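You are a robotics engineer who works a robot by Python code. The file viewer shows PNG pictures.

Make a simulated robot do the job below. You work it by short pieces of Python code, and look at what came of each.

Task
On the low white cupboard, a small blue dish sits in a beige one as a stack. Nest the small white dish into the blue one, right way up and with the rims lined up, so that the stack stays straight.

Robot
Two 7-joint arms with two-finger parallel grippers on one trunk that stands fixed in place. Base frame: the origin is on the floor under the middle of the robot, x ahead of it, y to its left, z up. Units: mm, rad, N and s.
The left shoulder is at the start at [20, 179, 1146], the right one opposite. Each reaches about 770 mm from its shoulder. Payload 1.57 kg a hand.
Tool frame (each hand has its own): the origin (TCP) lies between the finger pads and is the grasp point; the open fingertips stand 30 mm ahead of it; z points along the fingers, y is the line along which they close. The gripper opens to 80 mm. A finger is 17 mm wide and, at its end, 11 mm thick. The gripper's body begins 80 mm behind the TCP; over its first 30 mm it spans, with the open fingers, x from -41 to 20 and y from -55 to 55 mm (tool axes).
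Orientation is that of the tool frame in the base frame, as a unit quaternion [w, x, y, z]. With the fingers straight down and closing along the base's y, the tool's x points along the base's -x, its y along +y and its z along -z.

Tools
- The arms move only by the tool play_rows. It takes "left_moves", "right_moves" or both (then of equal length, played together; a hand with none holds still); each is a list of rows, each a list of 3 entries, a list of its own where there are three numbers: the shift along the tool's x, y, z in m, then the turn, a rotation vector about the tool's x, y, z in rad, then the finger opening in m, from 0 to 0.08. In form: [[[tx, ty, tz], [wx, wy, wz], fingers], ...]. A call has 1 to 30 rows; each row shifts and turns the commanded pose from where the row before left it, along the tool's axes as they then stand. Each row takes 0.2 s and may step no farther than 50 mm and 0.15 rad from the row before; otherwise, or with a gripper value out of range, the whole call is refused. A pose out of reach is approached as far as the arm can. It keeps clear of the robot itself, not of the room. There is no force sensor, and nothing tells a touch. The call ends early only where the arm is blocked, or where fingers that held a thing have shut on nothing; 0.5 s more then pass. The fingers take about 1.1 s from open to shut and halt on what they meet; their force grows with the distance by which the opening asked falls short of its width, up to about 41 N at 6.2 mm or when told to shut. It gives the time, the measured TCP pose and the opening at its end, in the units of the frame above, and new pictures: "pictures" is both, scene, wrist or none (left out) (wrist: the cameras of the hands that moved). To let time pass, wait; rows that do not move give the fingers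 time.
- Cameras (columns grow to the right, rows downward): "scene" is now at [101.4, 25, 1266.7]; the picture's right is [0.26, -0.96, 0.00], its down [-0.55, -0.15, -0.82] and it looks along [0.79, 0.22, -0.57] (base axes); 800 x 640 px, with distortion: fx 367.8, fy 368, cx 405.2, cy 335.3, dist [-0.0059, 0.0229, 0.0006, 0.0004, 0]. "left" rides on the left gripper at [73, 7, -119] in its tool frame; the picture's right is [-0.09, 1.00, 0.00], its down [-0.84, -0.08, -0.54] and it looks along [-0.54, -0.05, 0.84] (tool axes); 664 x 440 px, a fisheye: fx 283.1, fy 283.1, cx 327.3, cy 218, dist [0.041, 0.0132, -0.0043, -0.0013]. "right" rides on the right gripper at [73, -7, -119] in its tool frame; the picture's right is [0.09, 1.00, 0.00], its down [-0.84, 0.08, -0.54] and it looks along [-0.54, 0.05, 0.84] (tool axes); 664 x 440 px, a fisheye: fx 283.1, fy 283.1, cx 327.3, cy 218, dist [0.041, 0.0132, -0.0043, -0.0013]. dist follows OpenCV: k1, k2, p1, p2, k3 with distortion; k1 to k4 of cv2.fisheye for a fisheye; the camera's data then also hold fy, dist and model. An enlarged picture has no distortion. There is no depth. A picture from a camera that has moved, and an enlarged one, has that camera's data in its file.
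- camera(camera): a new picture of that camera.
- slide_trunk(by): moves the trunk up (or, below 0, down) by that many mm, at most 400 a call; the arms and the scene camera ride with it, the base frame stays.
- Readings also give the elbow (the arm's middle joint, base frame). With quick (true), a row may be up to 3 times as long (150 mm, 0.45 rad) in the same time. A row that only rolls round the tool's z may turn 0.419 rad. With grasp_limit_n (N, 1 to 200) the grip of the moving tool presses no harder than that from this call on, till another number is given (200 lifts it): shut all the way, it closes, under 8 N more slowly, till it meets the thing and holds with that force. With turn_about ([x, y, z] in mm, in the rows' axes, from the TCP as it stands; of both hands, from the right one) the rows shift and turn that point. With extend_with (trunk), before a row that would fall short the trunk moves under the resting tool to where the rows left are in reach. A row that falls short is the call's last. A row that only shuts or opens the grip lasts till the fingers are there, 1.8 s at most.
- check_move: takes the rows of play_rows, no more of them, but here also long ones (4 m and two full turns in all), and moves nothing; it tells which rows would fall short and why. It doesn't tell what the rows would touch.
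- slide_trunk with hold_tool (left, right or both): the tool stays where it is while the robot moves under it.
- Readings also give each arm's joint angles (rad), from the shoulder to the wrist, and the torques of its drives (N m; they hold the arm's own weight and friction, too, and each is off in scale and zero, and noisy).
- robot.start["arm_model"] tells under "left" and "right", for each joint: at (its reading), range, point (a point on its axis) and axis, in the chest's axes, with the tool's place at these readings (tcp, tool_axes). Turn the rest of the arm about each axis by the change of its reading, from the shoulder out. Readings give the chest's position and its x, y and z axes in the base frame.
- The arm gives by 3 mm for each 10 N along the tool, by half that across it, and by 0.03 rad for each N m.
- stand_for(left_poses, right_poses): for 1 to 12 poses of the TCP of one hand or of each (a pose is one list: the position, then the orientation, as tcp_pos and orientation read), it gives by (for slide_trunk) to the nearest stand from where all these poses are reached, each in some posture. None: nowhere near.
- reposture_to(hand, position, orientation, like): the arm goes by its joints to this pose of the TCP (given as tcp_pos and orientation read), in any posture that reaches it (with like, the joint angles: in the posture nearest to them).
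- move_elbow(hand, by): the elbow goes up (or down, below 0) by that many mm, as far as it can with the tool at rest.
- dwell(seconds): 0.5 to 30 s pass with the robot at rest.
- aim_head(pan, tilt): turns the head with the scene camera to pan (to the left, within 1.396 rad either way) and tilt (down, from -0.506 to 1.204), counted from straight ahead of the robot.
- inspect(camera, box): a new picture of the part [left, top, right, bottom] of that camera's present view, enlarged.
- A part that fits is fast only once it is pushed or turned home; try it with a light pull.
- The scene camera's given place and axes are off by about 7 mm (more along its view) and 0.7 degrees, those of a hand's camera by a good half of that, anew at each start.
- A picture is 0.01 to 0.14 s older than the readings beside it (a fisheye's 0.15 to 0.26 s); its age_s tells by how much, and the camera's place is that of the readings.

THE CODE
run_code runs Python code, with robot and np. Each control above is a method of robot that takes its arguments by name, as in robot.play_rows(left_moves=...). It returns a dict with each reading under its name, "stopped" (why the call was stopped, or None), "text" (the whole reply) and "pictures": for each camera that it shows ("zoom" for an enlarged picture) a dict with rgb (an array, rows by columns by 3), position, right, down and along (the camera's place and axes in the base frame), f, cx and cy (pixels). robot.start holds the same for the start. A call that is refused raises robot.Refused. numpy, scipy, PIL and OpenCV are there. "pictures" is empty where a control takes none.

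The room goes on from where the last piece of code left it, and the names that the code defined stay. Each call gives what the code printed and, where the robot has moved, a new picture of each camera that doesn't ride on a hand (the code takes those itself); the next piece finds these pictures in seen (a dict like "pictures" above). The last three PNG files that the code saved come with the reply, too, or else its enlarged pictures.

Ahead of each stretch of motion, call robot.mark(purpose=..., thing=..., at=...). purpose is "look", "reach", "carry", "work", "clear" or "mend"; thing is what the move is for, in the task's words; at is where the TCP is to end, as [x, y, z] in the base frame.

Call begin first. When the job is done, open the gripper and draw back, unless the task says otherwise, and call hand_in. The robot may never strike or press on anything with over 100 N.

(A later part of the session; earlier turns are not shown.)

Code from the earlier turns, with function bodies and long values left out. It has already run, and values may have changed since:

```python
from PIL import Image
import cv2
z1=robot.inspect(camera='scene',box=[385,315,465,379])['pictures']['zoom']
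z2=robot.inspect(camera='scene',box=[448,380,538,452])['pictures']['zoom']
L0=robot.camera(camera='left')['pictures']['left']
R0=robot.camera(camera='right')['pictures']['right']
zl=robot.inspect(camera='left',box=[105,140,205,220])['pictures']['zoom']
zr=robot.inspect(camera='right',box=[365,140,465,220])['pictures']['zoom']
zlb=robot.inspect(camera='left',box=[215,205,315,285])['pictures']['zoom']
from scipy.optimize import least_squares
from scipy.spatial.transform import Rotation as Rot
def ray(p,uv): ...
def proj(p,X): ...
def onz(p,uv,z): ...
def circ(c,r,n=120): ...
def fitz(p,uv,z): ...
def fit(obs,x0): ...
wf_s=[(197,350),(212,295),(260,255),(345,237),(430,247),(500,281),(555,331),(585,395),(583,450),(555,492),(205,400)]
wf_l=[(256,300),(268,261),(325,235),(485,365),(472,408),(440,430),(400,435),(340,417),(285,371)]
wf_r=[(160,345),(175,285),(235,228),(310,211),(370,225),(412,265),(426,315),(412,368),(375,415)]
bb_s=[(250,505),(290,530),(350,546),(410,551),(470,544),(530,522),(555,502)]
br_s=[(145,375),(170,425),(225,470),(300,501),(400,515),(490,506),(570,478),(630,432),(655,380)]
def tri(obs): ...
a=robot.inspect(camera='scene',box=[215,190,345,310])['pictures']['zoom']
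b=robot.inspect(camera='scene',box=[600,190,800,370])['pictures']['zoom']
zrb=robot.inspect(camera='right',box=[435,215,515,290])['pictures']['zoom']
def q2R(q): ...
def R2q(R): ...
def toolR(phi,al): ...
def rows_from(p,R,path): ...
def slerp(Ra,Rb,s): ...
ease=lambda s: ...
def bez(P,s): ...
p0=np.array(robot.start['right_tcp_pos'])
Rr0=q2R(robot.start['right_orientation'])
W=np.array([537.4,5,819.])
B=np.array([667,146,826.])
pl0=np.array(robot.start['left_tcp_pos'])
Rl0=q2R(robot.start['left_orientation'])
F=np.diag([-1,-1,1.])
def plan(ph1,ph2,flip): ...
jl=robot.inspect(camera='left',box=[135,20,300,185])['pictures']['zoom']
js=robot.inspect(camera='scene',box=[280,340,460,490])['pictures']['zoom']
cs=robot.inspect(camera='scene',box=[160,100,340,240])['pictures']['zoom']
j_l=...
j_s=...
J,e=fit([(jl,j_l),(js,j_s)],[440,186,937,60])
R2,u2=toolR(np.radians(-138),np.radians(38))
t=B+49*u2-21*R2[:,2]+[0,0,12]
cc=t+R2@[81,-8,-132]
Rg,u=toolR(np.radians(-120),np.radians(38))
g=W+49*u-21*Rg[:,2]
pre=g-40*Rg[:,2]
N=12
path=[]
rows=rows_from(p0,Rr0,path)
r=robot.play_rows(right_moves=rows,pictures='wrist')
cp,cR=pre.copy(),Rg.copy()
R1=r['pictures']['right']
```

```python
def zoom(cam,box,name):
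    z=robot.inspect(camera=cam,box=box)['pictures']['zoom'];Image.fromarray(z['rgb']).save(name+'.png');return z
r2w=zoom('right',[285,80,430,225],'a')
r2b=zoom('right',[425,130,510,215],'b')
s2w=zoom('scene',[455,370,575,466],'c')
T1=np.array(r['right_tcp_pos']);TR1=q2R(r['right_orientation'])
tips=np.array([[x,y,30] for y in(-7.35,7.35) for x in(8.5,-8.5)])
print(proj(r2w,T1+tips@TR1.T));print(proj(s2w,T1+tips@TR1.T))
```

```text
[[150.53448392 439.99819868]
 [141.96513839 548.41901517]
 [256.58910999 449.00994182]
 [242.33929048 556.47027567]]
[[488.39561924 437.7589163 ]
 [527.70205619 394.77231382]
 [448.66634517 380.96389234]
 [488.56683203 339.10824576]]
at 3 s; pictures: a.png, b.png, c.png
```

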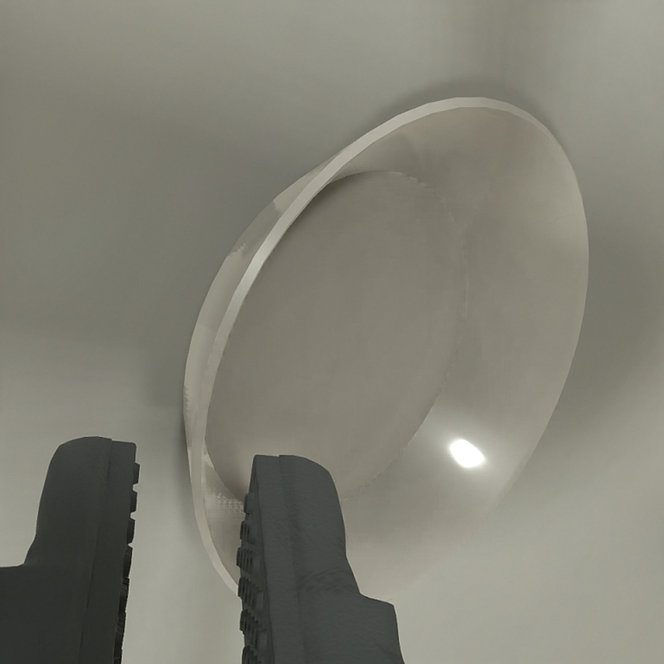

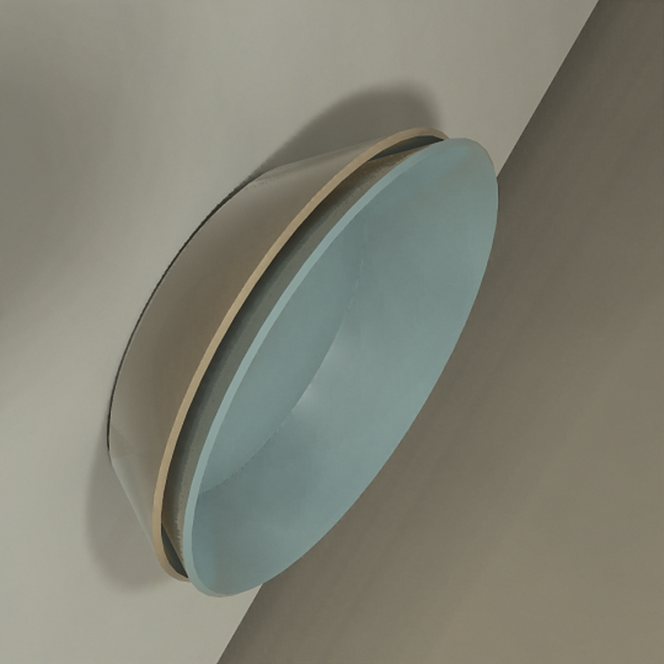

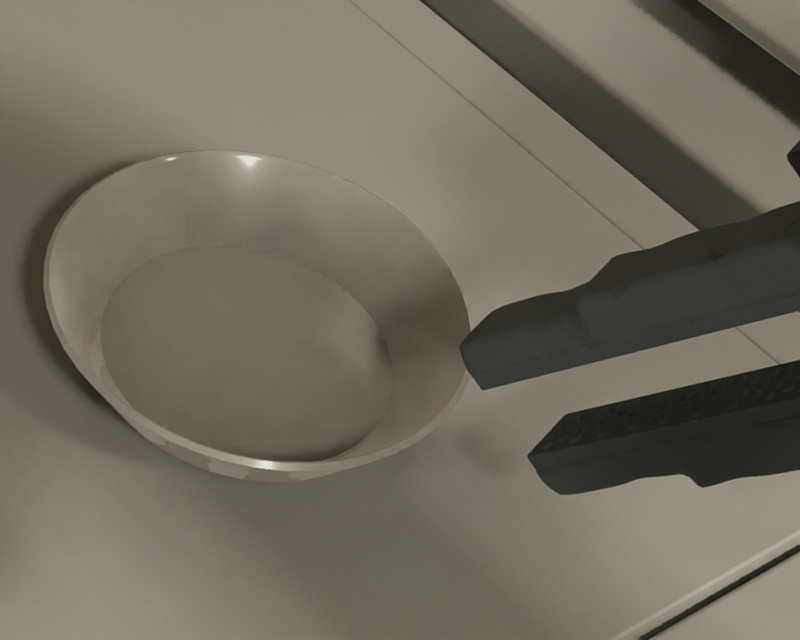

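```python
def adj(p,e):
    q=dict(p);M=np.stack([p['right'],p['down'],p['along']],1)
    q['position']=p['position']+M@e[:3];M2=M@Rot.from_rotvec(e[3:]).as_matrix()
    q['right'],q['down'],q['along']=M2.T;return q
def cres(p,uv,c,rad,n=None):
    t=np.linspace(0,2*np.pi,361);X=rad*np.stack([np.cos(t),np.sin(t),0*t],1)
    if n is not None:X=X@Rot.from_rotvec([n[0],n[1],0]).as_matrix().T
    C=proj(p,X+c);uv=np.array(uv,float)
    i=np.argmin(np.linalg.norm(uv[:,None]-(C[:-1]+C[1:])[None]/2,axis=2),1)
    d=C[i+1]-C[i];d/=np.linalg.norm(d,axis=1,keepdims=True);e=uv-C[i]
    return d[:,0]*e[:,1]-d[:,1]*e[:,0]
obsW={'top':[('r',r2w,[(205,440),(212,390),(235,320),(270,252),(315,195),(365,149),(420,118),(470,107),(510,112),(560,146),(580,190),(589,255),(583,320),(565,385),(540,443),(515,480),(203,480),(210,535),(225,570)]),
  ('s',z2,[(240,128),(350,109),(450,123),(550,164),(620,215),(129,285),(205,430),(290,488),(420,524),(530,521),(610,492),(670,430)]),
  ('l',zl,[(395,501),(320,487),(250,449),(195,392),(170,345)]),
  ('r',zr,[(500,382),(465,447),(420,490)])],
 'out':[('r',r2w,[(192,470),(198,410),(220,330),(255,255),(300,194),(350,146),(410,112),(465,97),(505,103),(198,530),(215,572)]),
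  ('s',z2,[(121,285),(145,366),(200,438),(270,490),(350,524),(440,538),(520,534),(590,515),(650,475),(685,420),(697,360)]),
  ('l',zl,[(170,255),(205,219),(265,203),(340,214),(410,245),(470,299),(500,355),(510,408)]),
  ('r',zr,[(111,390),(120,333),(150,275),(200,225),(270,188),(345,176),(420,188),(475,225),(125,449)])],
 'floor':[('r',r2w,[(330,183),(380,171),(420,182),(452,215),(467,265),(463,325),(445,385),(415,437),(380,478),(212,462),(235,492)]),('s',z2,wf_s),('l',zl,wf_l),('r',zr,wf_r)],
 'base':[('r',r2w,[(183,400),(190,340),(210,285),(240,238),(275,200),(186,445)]),('s',z2,[(330,536),(380,548),(440,552),(490,547)])]}
obsB={'top':[('r',r2b,[(193,550),(200,490),(225,415),(265,338),(320,258),(375,197),(430,152),(497,190),(492,250),(465,325),(420,412),(365,492),(310,552),(260,586)]),
  ('s',z1,[(200,223),(280,184),(385,169),(480,179),(570,214),(220,425),(310,463),(410,475),(520,463),(600,428)]),
  ('l',zlb,[(420,430),(370,463),(295,479),(240,476),(200,464)]),('r',zrb,[(420,345),(385,395),(340,432),(295,452)])],
 'out':[('r',r2b,[(183,550),(190,490),(215,415),(257,335),(312,255),(370,190),(425,148)]),('s',z1,[(141,320),(160,375),(215,430),(300,470),(410,485),(530,470),(605,435),(648,385),(659,330)]),('r',zrb,[(157,238),(200,211),(265,197),(330,201),(385,222)])]}
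obsG={'out':[('r',r2b,[(152,530),(160,465),(185,390),(230,308),(285,232),(340,172),(390,136),(420,127)]),('s',z1,br_s)],
 'base':[('r',r2b,[(109,440),(115,385),(140,320),(175,262),(215,212),(245,184)]),('s',z1,bb_s)]}
tipobs=[('r',r2w,[8.5,-8.2,30],(135,443)),('r',r2w,[8.5,8.2,30],(254,455)),('s',s2w,[8.5,-8.2,30],(528,456)),('s',s2w,[-8.5,-8.2,30],(567,414)),('s',s2w,[8.5,8.2,30],(483,390))]
def unpack(a):
    return dict(W=a[0:3],B=a[3:6],G=a[6:9],sh={'top':(a[9],0),'out':(a[10],a[11]),'floor':(a[12],a[13]),'base':(a[14],a[15])},e={'s':a[16:22],'l':a[22:28],'r':a[28:34]})
def resid(a):
    m=unpack(a);o=[]
    for c,ob in((m['W'],obsW),(m['B'],obsB),(m['G'],obsG)):
        for k,l in ob.items():
            rad,dz=m['sh'][k]
            for cam,p,uv in l:o.append(cres(adj(p,m['e'][cam]),uv,c-[0,0,dz],rad)/2)
    for cam,p,X,uv in tipobs:o.append((proj(adj(p,m['e'][cam]),T1+TR1@X)[0]-uv)/3)
    o.append([(m['W'][2]-m['G'][2])/.3])
    for cam,k in(('s',1),('l',.55),('r',.55)):o.append(m['e'][cam]/(k*np.array([4,4,6,.007,.007,.007])))
    return np.concatenate(o)
a0=np.r_[W,B,B-[0,0,7],49,50.3,1,35,18,38,21,np.zeros(18)]
S=least_squares(resid,a0,x_scale=np.r_[np.ones(16),[1,1,1,.002,.002,.002]*3],loss='soft_l1');M=unpack(S.x)
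np.set_printoptions(precision=3,suppress=True)
print(M,np.std(S.fun))
def draw(p,items,name):
    im=p['rgb'].copy()
    for X in items:
        cv2.polylines(im,[(proj(p,X)*16).astype(np.int32)],False,(255,0,0),1,cv2.LINE_AA,4)
    Image.fromarray(im).save(name+'.png')
draw(adj(r2w,M['e']['r']),[circ(M['W']-[0,0,dz],rad) for rad,dz in M['sh'].values()],'a')
draw(adj(r2b,M['e']['r']),[circ(M[c]-[0,0,M['sh'][k][1]],M['sh'][k][0]) for c,k in(('B','top'),('B','floor'),('G','out'),('G','base'))],'b')
```

```text
{'W': array([534.418,   1.805, 827.471]), 'B': array([668.08 , 142.643, 835.667]), 'G': array([669.442, 143.349, 827.754]), 'sh': {'top': (np.float64(49.103700997597855), 0), 'out': (np.float64(50.181548444983484), np.float64(1.3958233373524194)), 'floor': (np.float64(34.717849274288085), np.float64(19.013521728744873)), 'base': (np.float64(37.34760423429162), np.float64(21.361963921153478))}, 'e': {'s': array([-7.296, -1.575,  9.979, -0.003,  0.006, -0.005]), 'l': array([ -0.679,   3.39 , -10.815,  -0.008,  -0.002,   0.014]), 'r': array([ 3.455,  0.015, -6.752, -0.003, -0.012, -0.007])}} 0.9706077843089596
at 3 s; pictures: a.png, b.png
```

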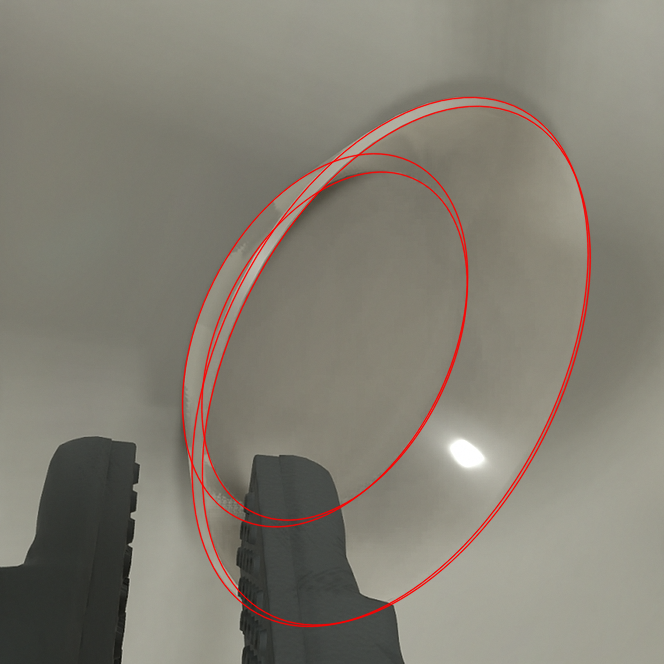

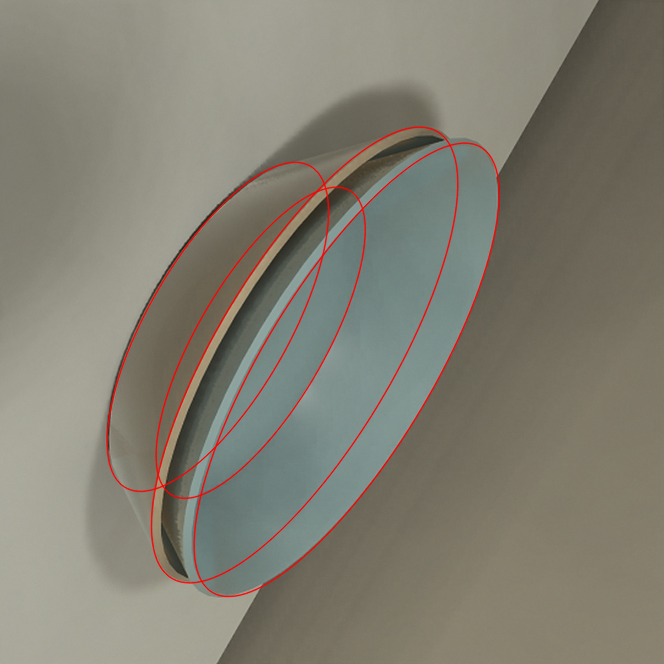

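```python
l2w=zoom('left',[75,115,195,235],'a')
l2f=zoom('left',[225,100,435,310],'b')
Image.fromarray(R0['rgb'][150:250,225:450]).resize((1350,600),Image.BICUBIC).save('c.png')
print(proj(l2w,T1+tips@TR1.T))
tips80=np.array([[x,y,30] for y in(-41,41) for x in(8.5,-8.5)])
print(proj(l2f,pl0+tips80@Rl0.T));print(proj(zr,p0+tips80@Rr0.T));print((proj(R0,p0+tips80@Rr0.T)-[225,150]+.5)*6-.5)
print(proj(a,pl0+tips80@Rl0.T));print(proj(b,p0+tips80@Rr0.T))
```

```text
[[232.414 322.648]
 [234.961 360.819]
 [247.753 343.377]
 [249.975 381.6  ]]
[[112.614 267.493]
 [131.062 340.518]
 [524.702 232.716]
 [521.224 309.416]]
[[-646.02   282.834]
 [-638.15   438.677]
 [ 192.797  354.673]
 [ 155.807  503.157]]
[[ 192.81   117.101]
 [ 197.605  271.734]
 [1032.42   187.865]
 [ 998.118  336.277]]
[[592.052 624.675]
 [623.115 591.095]
 [295.738 580.049]
 [333.543 548.824]]
[[487.269 597.328]
 [461.003 559.027]
 [138.748 546.959]
 [126.488 512.337]]
at 3 s; pictures: a.png, b.png, c.png
```

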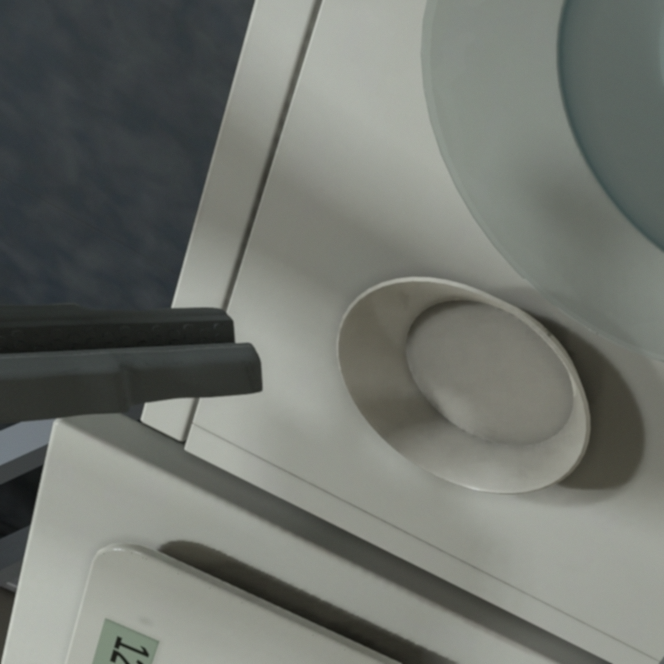

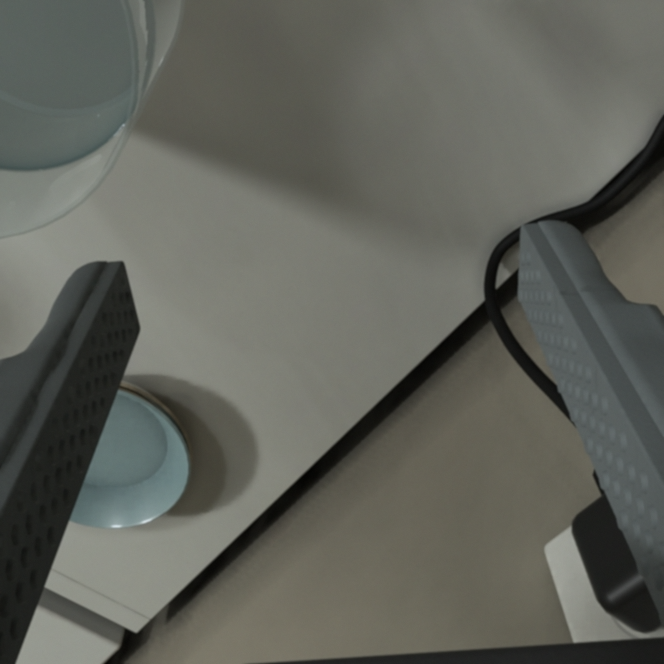

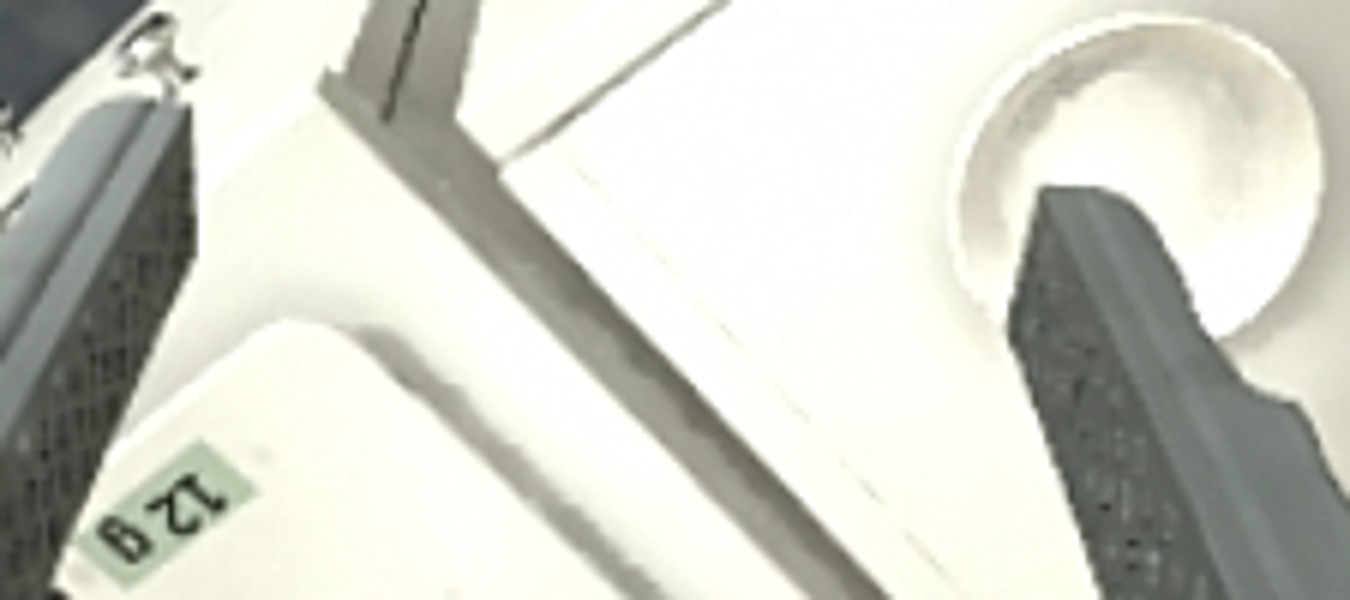

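```python
sa,sb=a,b
poses={'r0':(p0,Rr0,40.05),'l0':(pl0,Rl0,40.1),'r1':(T1,TR1,7.35)}
tipobs=[('r',r2w,'r1',1,-1,(135,443),2),('r',r2w,'r1',1,1,(254,455),2),
 ('s',s2w,'r1',1,-1,(528,456),2.5),('s',s2w,'r1',-1,-1,(567,414),2.5),('s',s2w,'r1',1,1,(483,390),2.5),
 ('l',l2w,'r1',1,-1,(233,319),2),('l',l2w,'r1',1,1,(248,342),3),
 ('l',l2f,'l0',1,-1,(124,261),1.5),('l',l2f,'l0',-1,-1,(140,329),1.5),('l',l2f,'l0',1,1,(521,227),1.5),('l',l2f,'l0',-1,1,(518,298),1.5),
 ('r',zr,'r0',1,1,(204,355),2),('r',zr,'r0',-1,1,(166,497),2),
 ('s',sa,'l0',1,1,(287,545),4),('s',sa,'l0',-1,1,(325,517),4),('s',sa,'l0',1,-1,(592,596),4),
 ('s',sb,'r0',1,1,(185,548),4),('s',sb,'r0',1,-1,(553,607),4),('s',sb,'r0',-1,-1,(526,569),4)]
for sx,sy,uv in((1,-1,(191,104)),(-1,-1,(197,255)),(1,1,(1040,187)),(-1,1,(1008,333))):
    tipobs.append(('r',R0,'r0',sx,sy,(np.array(uv)+.5)/6-.5+[225,150],.5))
def resid(a):
    m=unpack(a);o=[]
    for c,ob in((m['W'],obsW),(m['B'],obsB),(m['G'],obsG)):
        for k,l in ob.items():
            rad,dz=m['sh'][k]
            for cam,p,uv in l:o.append(cres(adj(p,m['e'][cam]),uv,c-[0,0,dz],rad,a[37:39] if ob is obsB else None)/3)
    o.append([(m['W'][2]-m['G'][2])/.3]);o.append((a[34:37]-[8.5,.8,30])/[.5,.5,1]);o.append(a[37:39]/.02)
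    for cam,k in(('s',1),('l',.55),('r',.55)):o.append(m['e'][cam]/(k*np.array([4,4,7,.007,.007,.007])))
    for cam,p,ps,sx,sy,uv,sg in tipobs:
        T,R,h=poses[ps];o.append((proj(adj(p,m['e'][cam]),T+R@[sx*a[34],sy*(h+a[35]),a[36]])[0]-uv)/sg)
    return np.concatenate(o)
S=least_squares(resid,np.r_[a0,8.5,.8,30,0,0],x_scale=np.r_[np.ones(16),[1,1,1,.002,.002,.002]*3,1,1,1,.01,.01],loss='soft_l1');M=unpack(S.x)
print(M,S.x[34:],np.std(S.fun));print(S.fun[-2*len(tipobs):].reshape(-1,2).round(1).tolist())
print(np.sqrt(np.diag(np.linalg.inv(S.jac.T@S.jac)))[:16])
```

```text
{'W': array([539.438,   0.631, 823.42 ]), 'B': array([672.868, 142.522, 831.434]), 'G': array([674.152, 143.122, 823.488]), 'sh': {'top': (np.float64(49.16852795031459), 0), 'out': (np.float64(50.39331057670056), np.float64(1.2278938123761285)), 'floor': (np.float64(34.835515576365914), np.float64(19.02780858732361)), 'base': (np.float64(37.59470948572654), np.float64(21.212920810346347))}, 'e': {'s': array([-6.63 , -1.559, 13.399, -0.005,  0.007, -0.011]), 'l': array([-1.538,  3.137, -8.851, -0.008,  0.004,  0.005]), 'r': array([ 1.605,  1.668, -1.059, -0.005, -0.011, -0.012])}} [ 8.032  0.948 26.183  0.005 -0.002] 0.9382850363194938
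[[5.3, -3.4], [6.4, -3.6], [0.3, 0.4], [-0.4, 0.5], [0.1, 0.3], [0.8, -1.5], [1.5, -1.0], [-0.7, 0.9], [-0.2, 0.2], [0.3, -0.2], [0.4, -0.7], [-1.0, 0.4], [-0.4, 0.5], [-0.6, 0.7], [-0.8, 0.3], [0.1, 0.3], [0.3, -1.0], [-0.8, -1.7], [-1.1, -1.7], [0.4, 1.7], [-0.2, 0.6], [0.5, 0.7], [-0.2, -0.6]]
[0.514 0.377 0.631 0.903 0.619 0.595 0.926 0.684 0.654 0.158 0.168 0.251
 0.159 0.301 0.591 0.657]
at 3 s; pictures: none, as the robot has not moved
```

```python
c=robot.camera(camera='right');print(c['text']);print(c.keys())
print(R1['position'],r2w['position'],c['pictures']['right']['position'],R1['along'],r2w['along'])
def camM(p):return np.stack([p['right'],p['down'],p['along']],1)
cT=Rr0.T@(R0['position']-p0);cM=Rr0.T@camM(R0);print(cT,TR1.T@(R1['position']-T1))
def pose_from_cam(p):
    R=Rot.from_matrix(camM(p)@cM.T).as_matrix();return p['position']-R@cT,R
T1b,TR1b=pose_from_cam(r2w);print(T1b,T1,R2q(TR1b))
poses['r1']=(T1b,TR1b,7.35)
print(l2f['position'],L0['position'])
S=least_squares(resid,S.x,x_scale=np.r_[np.ones(16),[1,1,1,.002,.002,.002]*3,1,1,1,.01,.01],loss='soft_l1');M=unpack(S.x)
print(M,S.x[34:],np.std(S.fun));print(S.fun[-2*len(tipobs):].reshape(-1,2).round(1).tolist())
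```

```text
taken
dict_keys(['stopped', 'text', 'taken', 'pictures'])
[ 391.7 -101.9  955. ] [ 391.7 -101.9  955. ] [ 391.7 -101.9  955. ] [ 0.746  0.212 -0.631] [ 0.746  0.212 -0.631]
[  74.5     -5.762 -119.012] [  72.502   -7.982 -118.802]
[495.287 -71.603 865.005] [494.4 -69.7 866.4] [np.float64(0.08537047583492292), np.float64(0.2424495110297204), np.float64(0.9140095056888143), np.float64(0.3138737643825261)]
[ 401.9  293.2 1172.6] [ 401.9  293.2 1172.6]
{'W': array([538.97 ,   0.562, 823.057]), 'B': array([671.898, 142.539, 831.051]), 'G': array([673.104, 143.099, 823.129]), 'sh': {'top': (np.float64(49.059032040479906), 0), 'out': (np.float64(50.3031640021474), np.float64(1.2120868925861268)), 'floor': (np.float64(34.764109917872844), np.float64(18.969584632122608)), 'base': (np.float64(37.49182620263226), np.float64(21.159287212523257))}, 'e': {'s': array([-5.292, -0.128, 13.892, -0.004,  0.005, -0.012]), 'l': array([-1.183,  2.423, -7.56 , -0.007,  0.002,  0.004]), 'r': array([ 1.088,  0.959, -0.3  , -0.006, -0.009, -0.014])}} [ 8.146  0.911 27.682  0.005 -0.003] 0.760072426206664
[[-0.1, 0.1], [0.2, 0.0], [0.9, 1.1], [0.5, 1.0], [1.0, 1.1], [3.1, -0.6], [2.8, -0.4], [-0.6, 0.4], [0.0, 0.3], [0.3, -0.4], [0.3, -0.2], [-0.3, -0.4], [-0.1, 0.4], [-0.5, 0.7], [-0.5, 0.2], [-0.2, 0.4], [-0.2, -0.6], [-1.2, -1.2], [-1.6, -1.3], [2.0, 0.6], [1.1, 0.0], [0.9, 0.2], [-0.1, -0.7]]
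at 3 s; pictures: none, as the robot has not moved
```

```python
def mounted(p,T,R,ct,cm):
    q=dict(p);q['position']=T+R@ct;q['right'],q['down'],q['along']=(R@cm).T;return q
cTn=np.array([73,-7,-119.]);cTl=np.array([73,7,-119.]);cMl=Rl0.T@camM(L0)
which={id(r2w):'r1',id(r2b):'r1',id(zr):'r0',id(zrb):'r0',id(R0):'r0',id(zl):'l0',id(zlb):'l0',id(l2w):'l0',id(l2f):'l0'}
poses['r1']=(T1,TR1,7.35)
def P_(a,ps):
    T,R,h=poses[ps]
    if ps=='r1':return T,R,h
    e=a[39:45] if ps=='r0' else a[45:51]
    return T+e[:3],R@Rot.from_rotvec(e[3:]).as_matrix(),h
def cam_(a,cam,p):
    m=unpack(a)
    if cam!='s':
        T,R,h=P_(a,which[id(p)]);p=mounted(p,T,R,*((cTn,cM) if cam=='r' else (cTl,cMl)))
    return adj(p,m['e'][cam])
def resid2(a):
    m=unpack(a);o=[]
    for c,ob in((m['W'],obsW),(m['B'],obsB),(m['G'],obsG)):
        for k,l in ob.items():
            rad,dz=m['sh'][k]
            for cam,p,uv in l:o.append(cres(cam_(a,cam,p),uv,c-[0,0,dz],rad,a[37:39] if ob is obsB else None)/3)
    o.append([(m['W'][2]-m['G'][2])/.3]);o.append((a[34:37]-[8.5,.8,30])/[.5,.5,1]);o.append(a[37:39]/.02)
    o.append(a[39:51]/np.array([1.5,1.5,1.5,.003,.003,.003]*2))
    for cam,k in(('s',1),('l',.55),('r',.55)):o.append(m['e'][cam]/(k*np.array([4,4,8,.007,.007,.007])))
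    for cam,p,ps,sx,sy,uv,sg in tipobs:
        T,R,h=P_(a,ps);o.append((proj(cam_(a,cam,p),T+R@[sx*a[34],sy*(h+a[35]),a[36]])[0]-uv)/sg)
    return np.concatenate(o)
S2=least_squares(resid2,np.r_[S.x,np.zeros(12)],x_scale=np.r_[np.ones(16),[1,1,1,.002,.002,.002]*3,1,1,1,.01,.01,[1,1,1,.002,.002,.002]*2],loss='soft_l1');M2=unpack(S2.x)
print(M2,S2.x[34:],np.std(S2.fun));print(S2.fun[-2*len(tipobs):].reshape(-1,2).round(1).tolist())
for m,T,R in((M,T1b,TR1b),(M2,T1,TR1)):
    sh=m['sh'];print('slope',np.degrees(np.arctan2(sh['top'][0]-sh['floor'][0],sh['floor'][1])),np.degrees(np.arctan2(sh['out'][0]-sh['base'][0],sh['base'][1]-sh['out'][1])))
    for k,(rad,dz) in sh.items():print(k,R.T@(m['W']+rad*u-[0,0,dz]-T))
```

```text
{'W': array([538.284,   3.426, 822.974]), 'B': array([670.486, 145.458, 830.739]), 'G': array([671.27 , 145.915, 823.014]), 'sh': {'top': (np.float64(48.77034635153741), 0), 'out': (np.float64(49.986946014956004), np.float64(1.2060825142659453)), 'floor': (np.float64(34.57154336186866), np.float64(18.900283431272662)), 'base': (np.float64(37.1128078087906), np.float64(21.206349845534067))}, 'e': {'s': array([-1.894, -0.081, 16.442, -0.005, -0.004, -0.01 ]), 'l': array([-0.689,  1.34 , -6.17 , -0.003,  0.002,  0.003]), 'r': array([ 1.556,  0.234,  1.805,  0.003, -0.003, -0.013])}} [ 8.069  0.769 29.499  0.008 -0.003  1.045  0.909 -0.552 -0.007 -0.003
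  0.005  0.918  0.52   1.059 -0.003 -0.001  0.002] 0.619156240995349
[[0.1, 0.0], [-0.3, -0.1], [1.0, 0.8], [0.8, 0.8], [1.2, 1.1], [2.6, -0.3], [2.5, -0.4], [-0.4, 0.3], [0.0, 0.1], [0.2, -0.2], [0.2, -0.2], [-0.1, -0.4], [0.0, 0.5], [0.3, 0.5], [0.2, 0.1], [-0.0, 0.2], [0.0, -0.5], [-0.5, -0.5], [-0.5, -0.6], [1.2, 0.3], [0.2, -0.1], [1.0, 0.2], [0.0, -0.6]]
slope 37.00060643665645 32.71111016265831
top [-1.717  2.001 54.776]
out [-1.707  0.274 54.966]
floor [-1.696  1.601 78.525]
base [-1.678 -1.896 78.573]
slope 36.91563907051578 32.769315182566764
top [-1.272  2.237 56.689]
out [-1.263  0.536 56.897]
floor [-1.195  1.88  80.325]
base [-1.177 -1.541 80.591]
at 3 s; pictures: none, as the robot has not moved
```

```python
W=np.array([538.1,2.9,823.5]);B=np.array([670.6,145.1,831.3])
off=cp-T1
Rg,u=toolR(np.radians(-120),np.radians(35))
rim=W+49.4*u-[0,0,.6]
g=rim-19.5*Rg[:,2]+off
def go(path,**kw):
    global cp,cR
    r=robot.play_rows(right_moves=rows_from(cp,cR,path),**kw)
    cp,cR=np.array(path[-1][0]),path[-1][1]
    print(r['stopped'],{k:r[k] for k in r if k.startswith('right_') or k in('time','chest position')});print('cmd',cp,np.array(R2q(cR)))
    return r
robot.mark(purpose='reach',thing='small white dish',at=g.round(1).tolist())
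N=5
r=go([(cp+(g-cp)*ease(i/N),slerp(cR,Rg,ease(i/N)),0.012) for i in range(1,N+1)])
r3w=zoom('right',[285,100,465,280],'a');s3w=zoom('scene',[455,370,575,466],'b');l3w=zoom('left',[90,125,195,230],'c')
```

```text
None {'time': 4.3, 'right_tcp_pos': [509.3, -49.7, 840.2], 'right_orientation': [0.076, 0.247, 0.921, 0.291], 'right_width': 11.7, 'right_joint angles': [1.122, 0.644, -1.351, 1.487, -1.751, 0.894, -1.864], 'right_joint torques': [14.1, 0.24, 6.56, 1.7, 0.23, -0.67, 0.15], 'right_elbow': [246.5, -332.8, 1044.9], 'chest position': [0.1, 1.0, 1146.3]}
cmd [507.53  -49.827 839.542] [0.078 0.247 0.921 0.29 ]
at 4 s; pictures: scene, a.png, b.png, c.png
```

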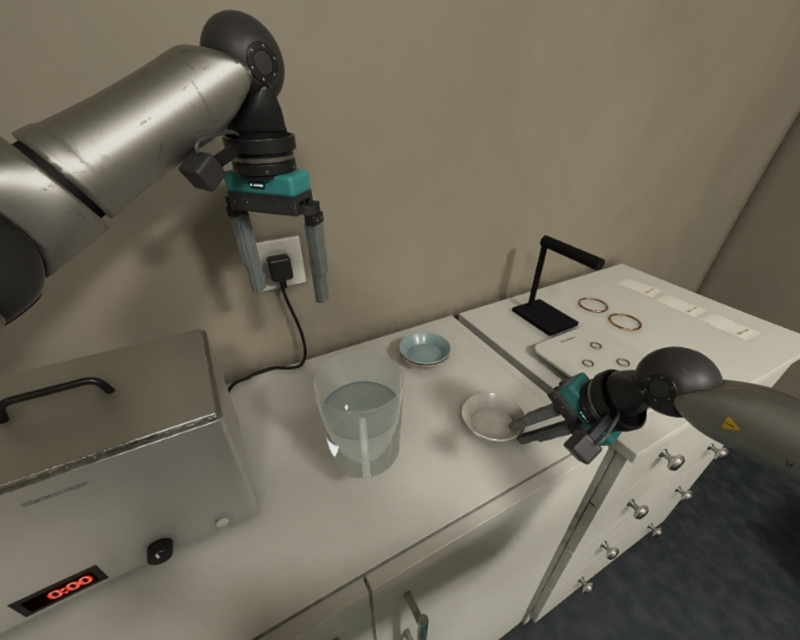

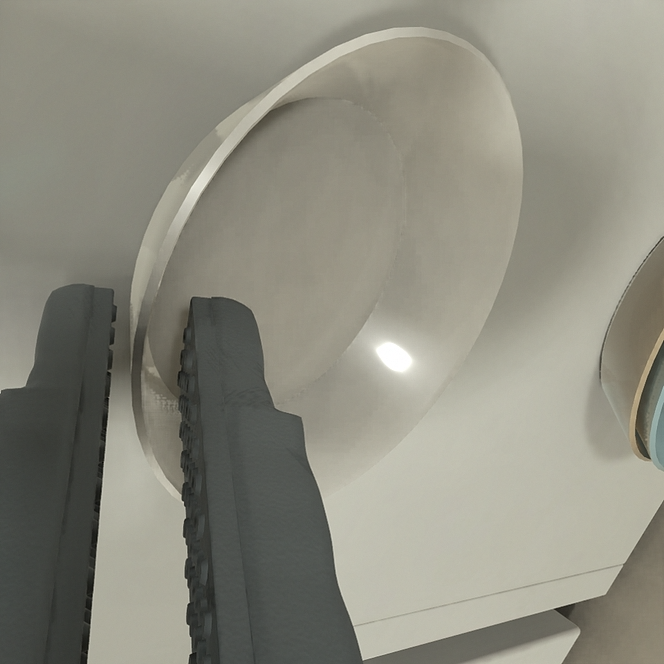

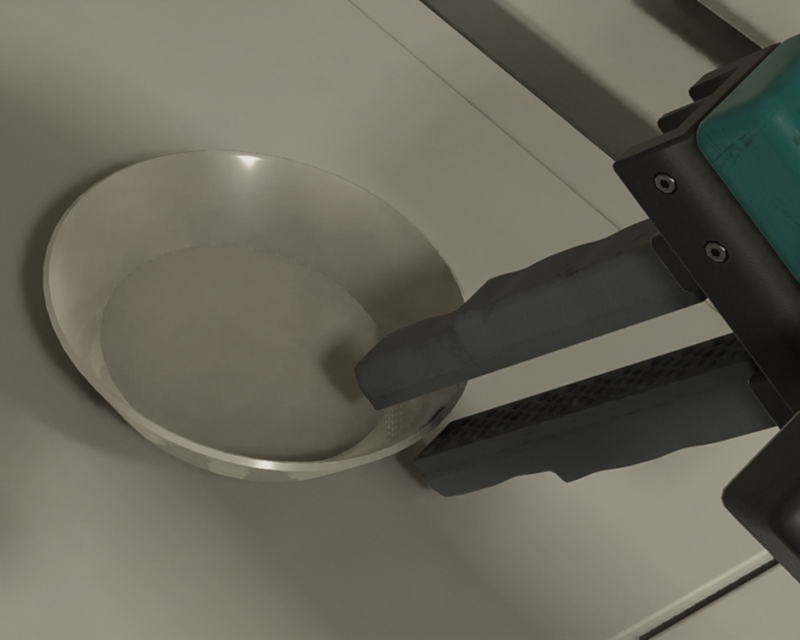

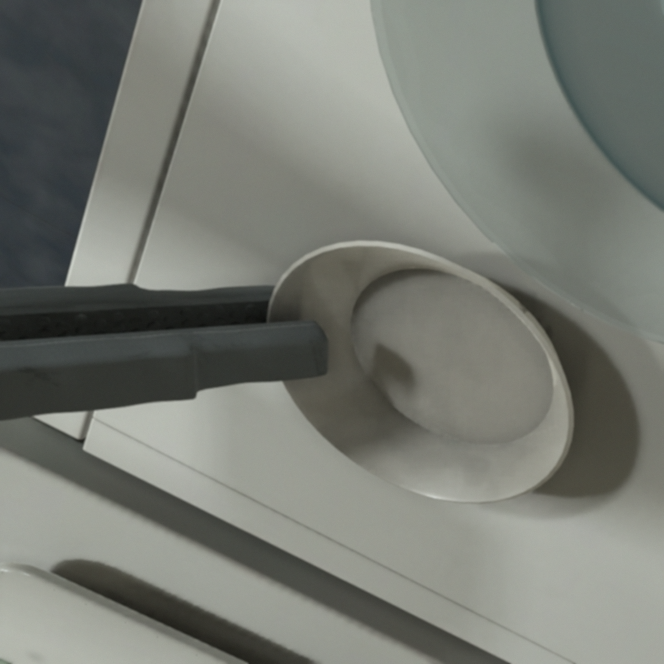

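```python
SH=M2['sh']
def rcam(p,r):return adj(mounted(p,np.array(r['right_tcp_pos']),q2R(r['right_orientation']),cTn,cM),M2['e']['r'])
def scam(p):return adj(p,M2['e']['s'])
def lcam(p):
    which[id(p)]='l0';return cam_(S2.x,'l',p)
def fitdish(ob,c0,tilt=True):
    def f(a):return np.concatenate([cres(p,uv,a[:3]-Rot.from_rotvec([a[3],a[4],0]).apply([0,0,SH[k][1]]),SH[k][0],a[3:5]) for p,k,uv in ob]+[a[3:5]*(1 if tilt else 1e5)])
    s=least_squares(f,np.r_[c0,0,0],x_scale=[1,1,1,.01,.01],loss='soft_l1');return s.x,np.std(s.fun)
pc=rcam(r3w,r)
x,e=fitdish([(pc,'top',[(500,75),(517,120),(523,175),(513,250),(485,325),(450,380),(400,38),(340,56),(280,99),(220,167),(175,250),(146,340),(141,410)]),(pc,'out',[(131,385),(140,315),(170,232),(215,155),(275,88),(340,44),(410,27),(143,450)]),(pc,'floor',[(320,97),(375,116),(405,180),(400,245),(375,310)])],W,False)
T=np.array(r['right_tcp_pos']);R=q2R(r['right_orientation'])
print(x,e,R.T@(x[:3]+49.4*u-[0,0,.6]-T))
```

```text
[538.889   3.224 822.338  -0.      0.   ] 1.4568154326292835 [ 0.759 -1.398 21.566]
at 4 s; pictures: none, as the robot has not moved
```

```python
g2=cp+cR@[0,-0.5,1.5]
robot.mark(purpose='reach',thing='small white dish',at=g2.round(1).tolist())
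r=go([(g2,cR,0.012),(g2,cR,0.0)],grasp_limit_n=30)
r4w=zoom('right',[285,100,465,280],'a');s4w=zoom('scene',[455,370,575,466],'b')
```

```text
None {'time': 4.9, 'right_tcp_pos': [508.8, -48.8, 838.4], 'right_orientation': [0.079, 0.248, 0.921, 0.289], 'right_width': 3.6, 'right_joint angles': [1.122, 0.642, -1.356, 1.494, -1.763, 0.892, -1.85], 'right_joint torques': [13.03, 1.33, 6.22, 1.54, 0.16, -0.57, 0.16], 'right_elbow': [246.5, -332.8, 1044.9], 'chest position': [-0.0, 1.1, 1146.3]}
cmd [507.755 -49.437 838.027] [0.078 0.247 0.921 0.29 ]
at 5 s; pictures: scene, a.png, b.png
```

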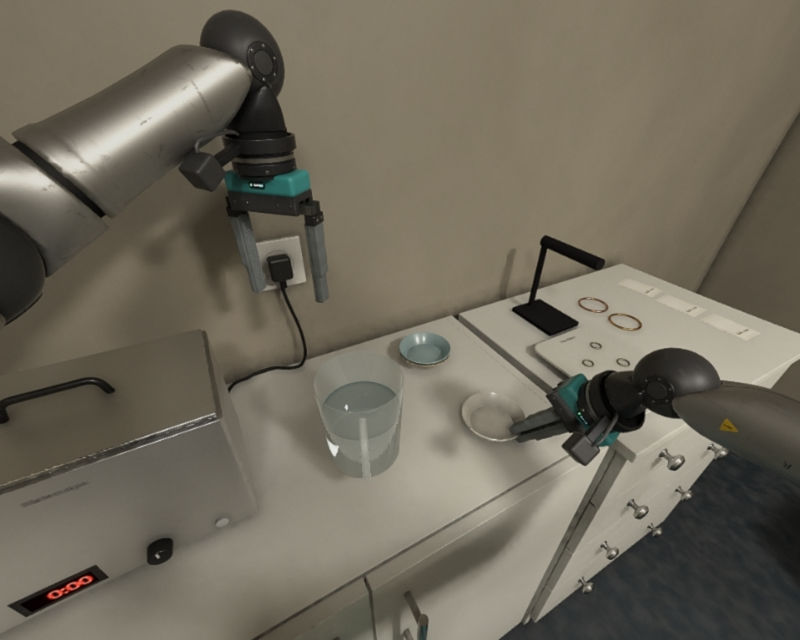

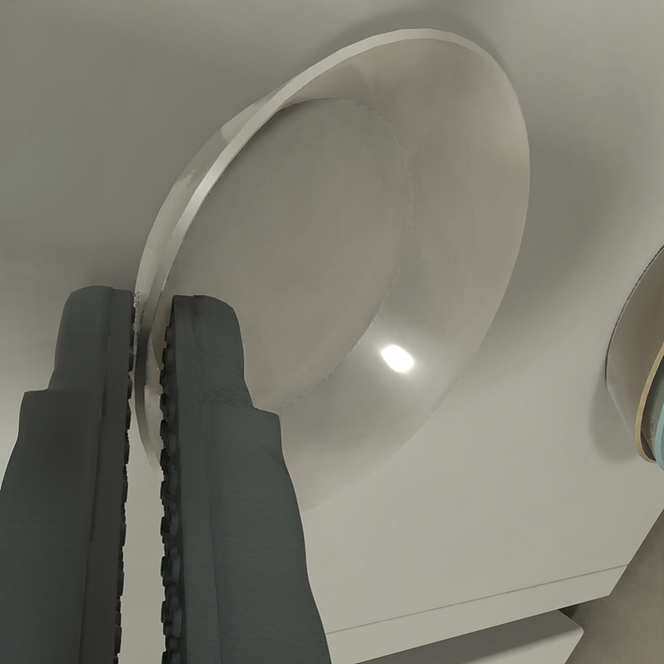

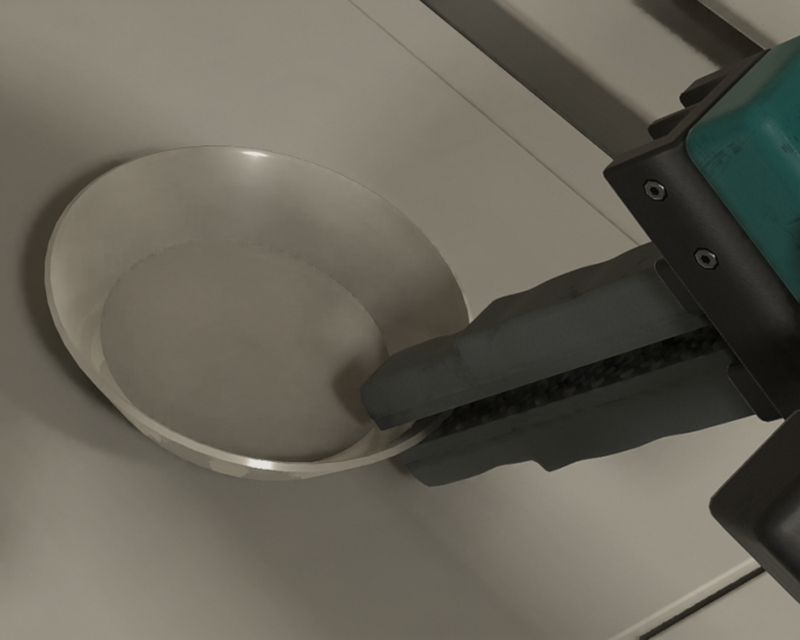

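```python
up=cp+[15,16,50]
robot.mark(purpose='carry',thing='small white dish',at=up.round(1).tolist())
N=5
r=go([(bez([cp,cp+[0,0,32],up],ease(i/N)),cR,0.0) for i in range(1,N+1)])
r5w=zoom('right',[285,100,465,280],'a');s5w=zoom('scene',[440,335,560,431],'b');r5b=zoom('right',[395,145,490,240],'c')
```

```text
stopped in row 5 (right hand): the held thing left the tool; the commanded pose is now the measured one {'time': 6.6, 'right_tcp_pos': [521.7, -32.6, 888.5], 'right_orientation': [0.08, 0.248, 0.921, 0.288], 'right_width': 0.0, 'right_joint angles': [1.22, 0.595, -1.326, 1.484, -1.733, 0.991, -1.805], 'right_joint torques': [14.55, 0.31, 6.46, 1.87, 0.08, -0.65, 0.21], 'right_elbow': [261.9, -317.5, 1065.2], 'chest position': [0.1, 1.1, 1146.3]}
cmd [522.755 -33.437 888.027] [0.078 0.247 0.921 0.29 ]
at 7 s; pictures: scene, a.png, b.png, c.png
```

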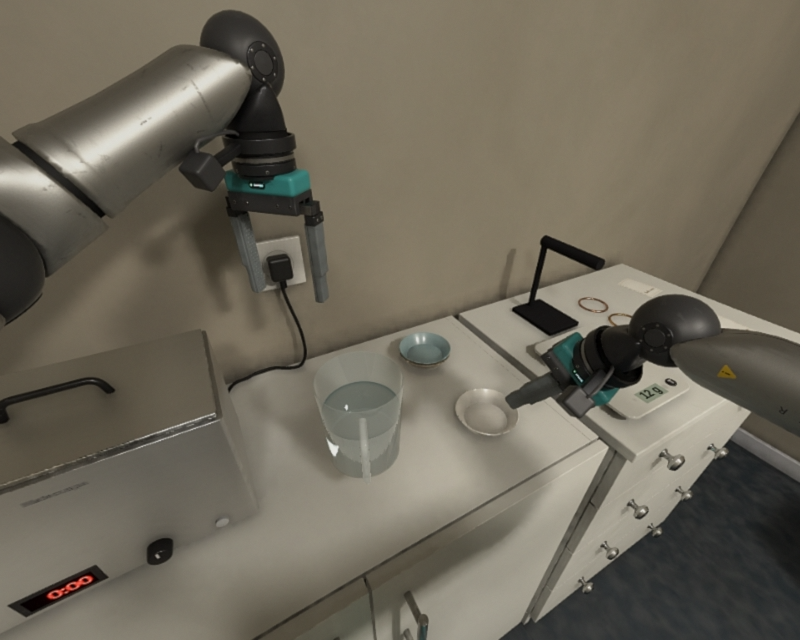

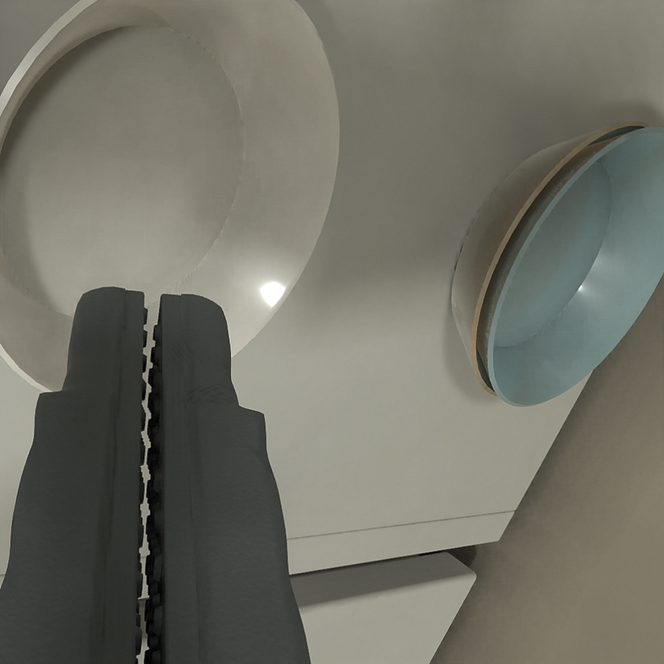

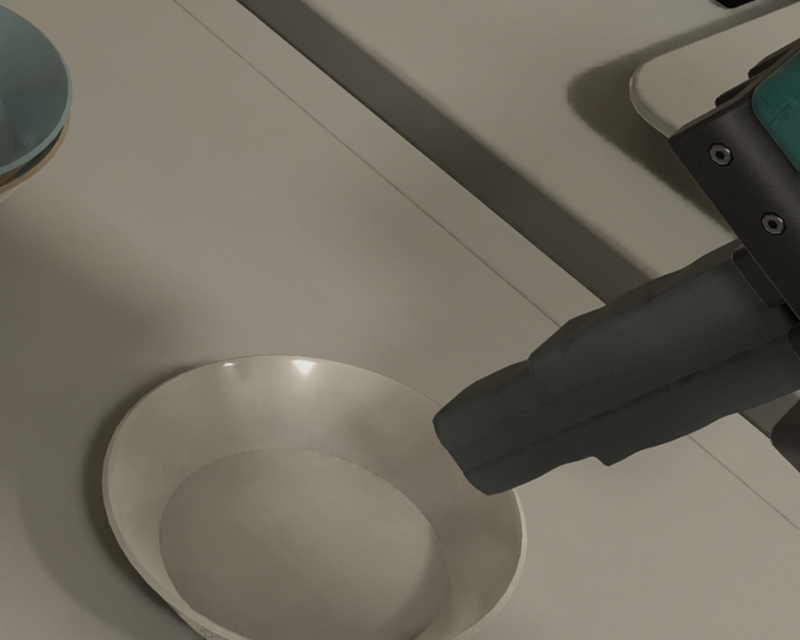

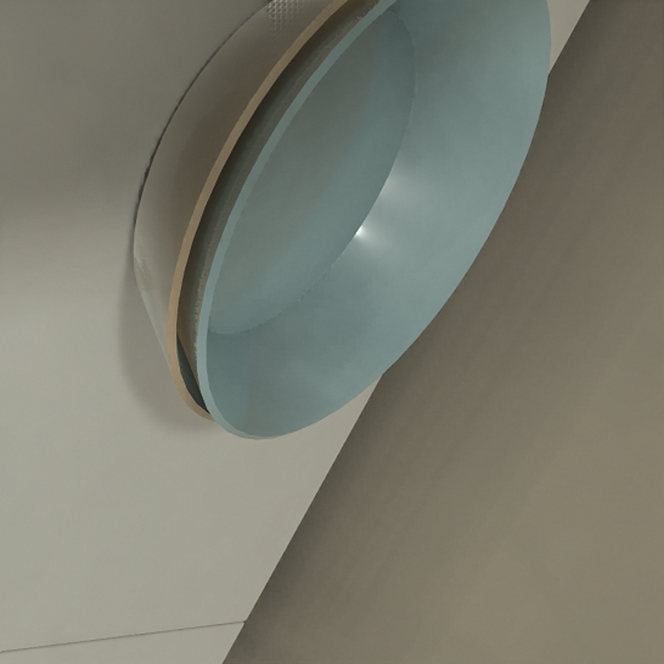

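```python
cp=np.array(r['right_tcp_pos']);cR=q2R(r['right_orientation']);r5=r
print(r['text'])
r6w=zoom('right',[255,55,410,210],'a');s6w=zoom('scene',[440,372,535,448],'b')
Image.fromarray(r4w['rgb'][230:520,60:280]).resize((880,1160),Image.BICUBIC).save('c.png')
```

```text
time: 6.6
left_tcp_pos: [476.2, 285.8, 1053.6]
left_orientation: [0.001, 0.001, 1.0, 0.001]
left_width: 80.2
left_joint angles: [1.543, 0.791, -1.086, 1.286, 1.41, -2.009, 0.454]
left_joint torques: [12.1, 0.55, 7.31, 0.98, -0.01, 0.02, 0.04]
left_elbow: [242.5, 370.7, 1156.9]
right_tcp_pos: [521.7, -32.6, 888.5]
right_orientation: [0.08, 0.248, 0.921, 0.288]
right_width: 0.0
right_joint angles: [1.22, 0.595, -1.326, 1.484, -1.733, 0.991, -1.805]
right_joint torques: [14.55, 0.31, 6.46, 1.87, 0.08, -0.65, 0.21]
right_elbow: [261.9, -317.5, 1065.2]
right joints allow a turn about the tool's z of: [4.887, -1.222]
trunk travel left (down, up): [-200.0, 370.0]
chest position: [0.1, 1.1, 1146.3]
chest axes: [[1.0, 0.0, 0.0], [0.0, 1.0, 0.0], [0.0, 0.0, 1.0]]
head pan, tilt: [0.267, 0.611]
stopped in row 5 (right hand): the held thing left the tool; the commanded pose is now the measured one
at 7 s; pictures: a.png, b.png, c.png
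```

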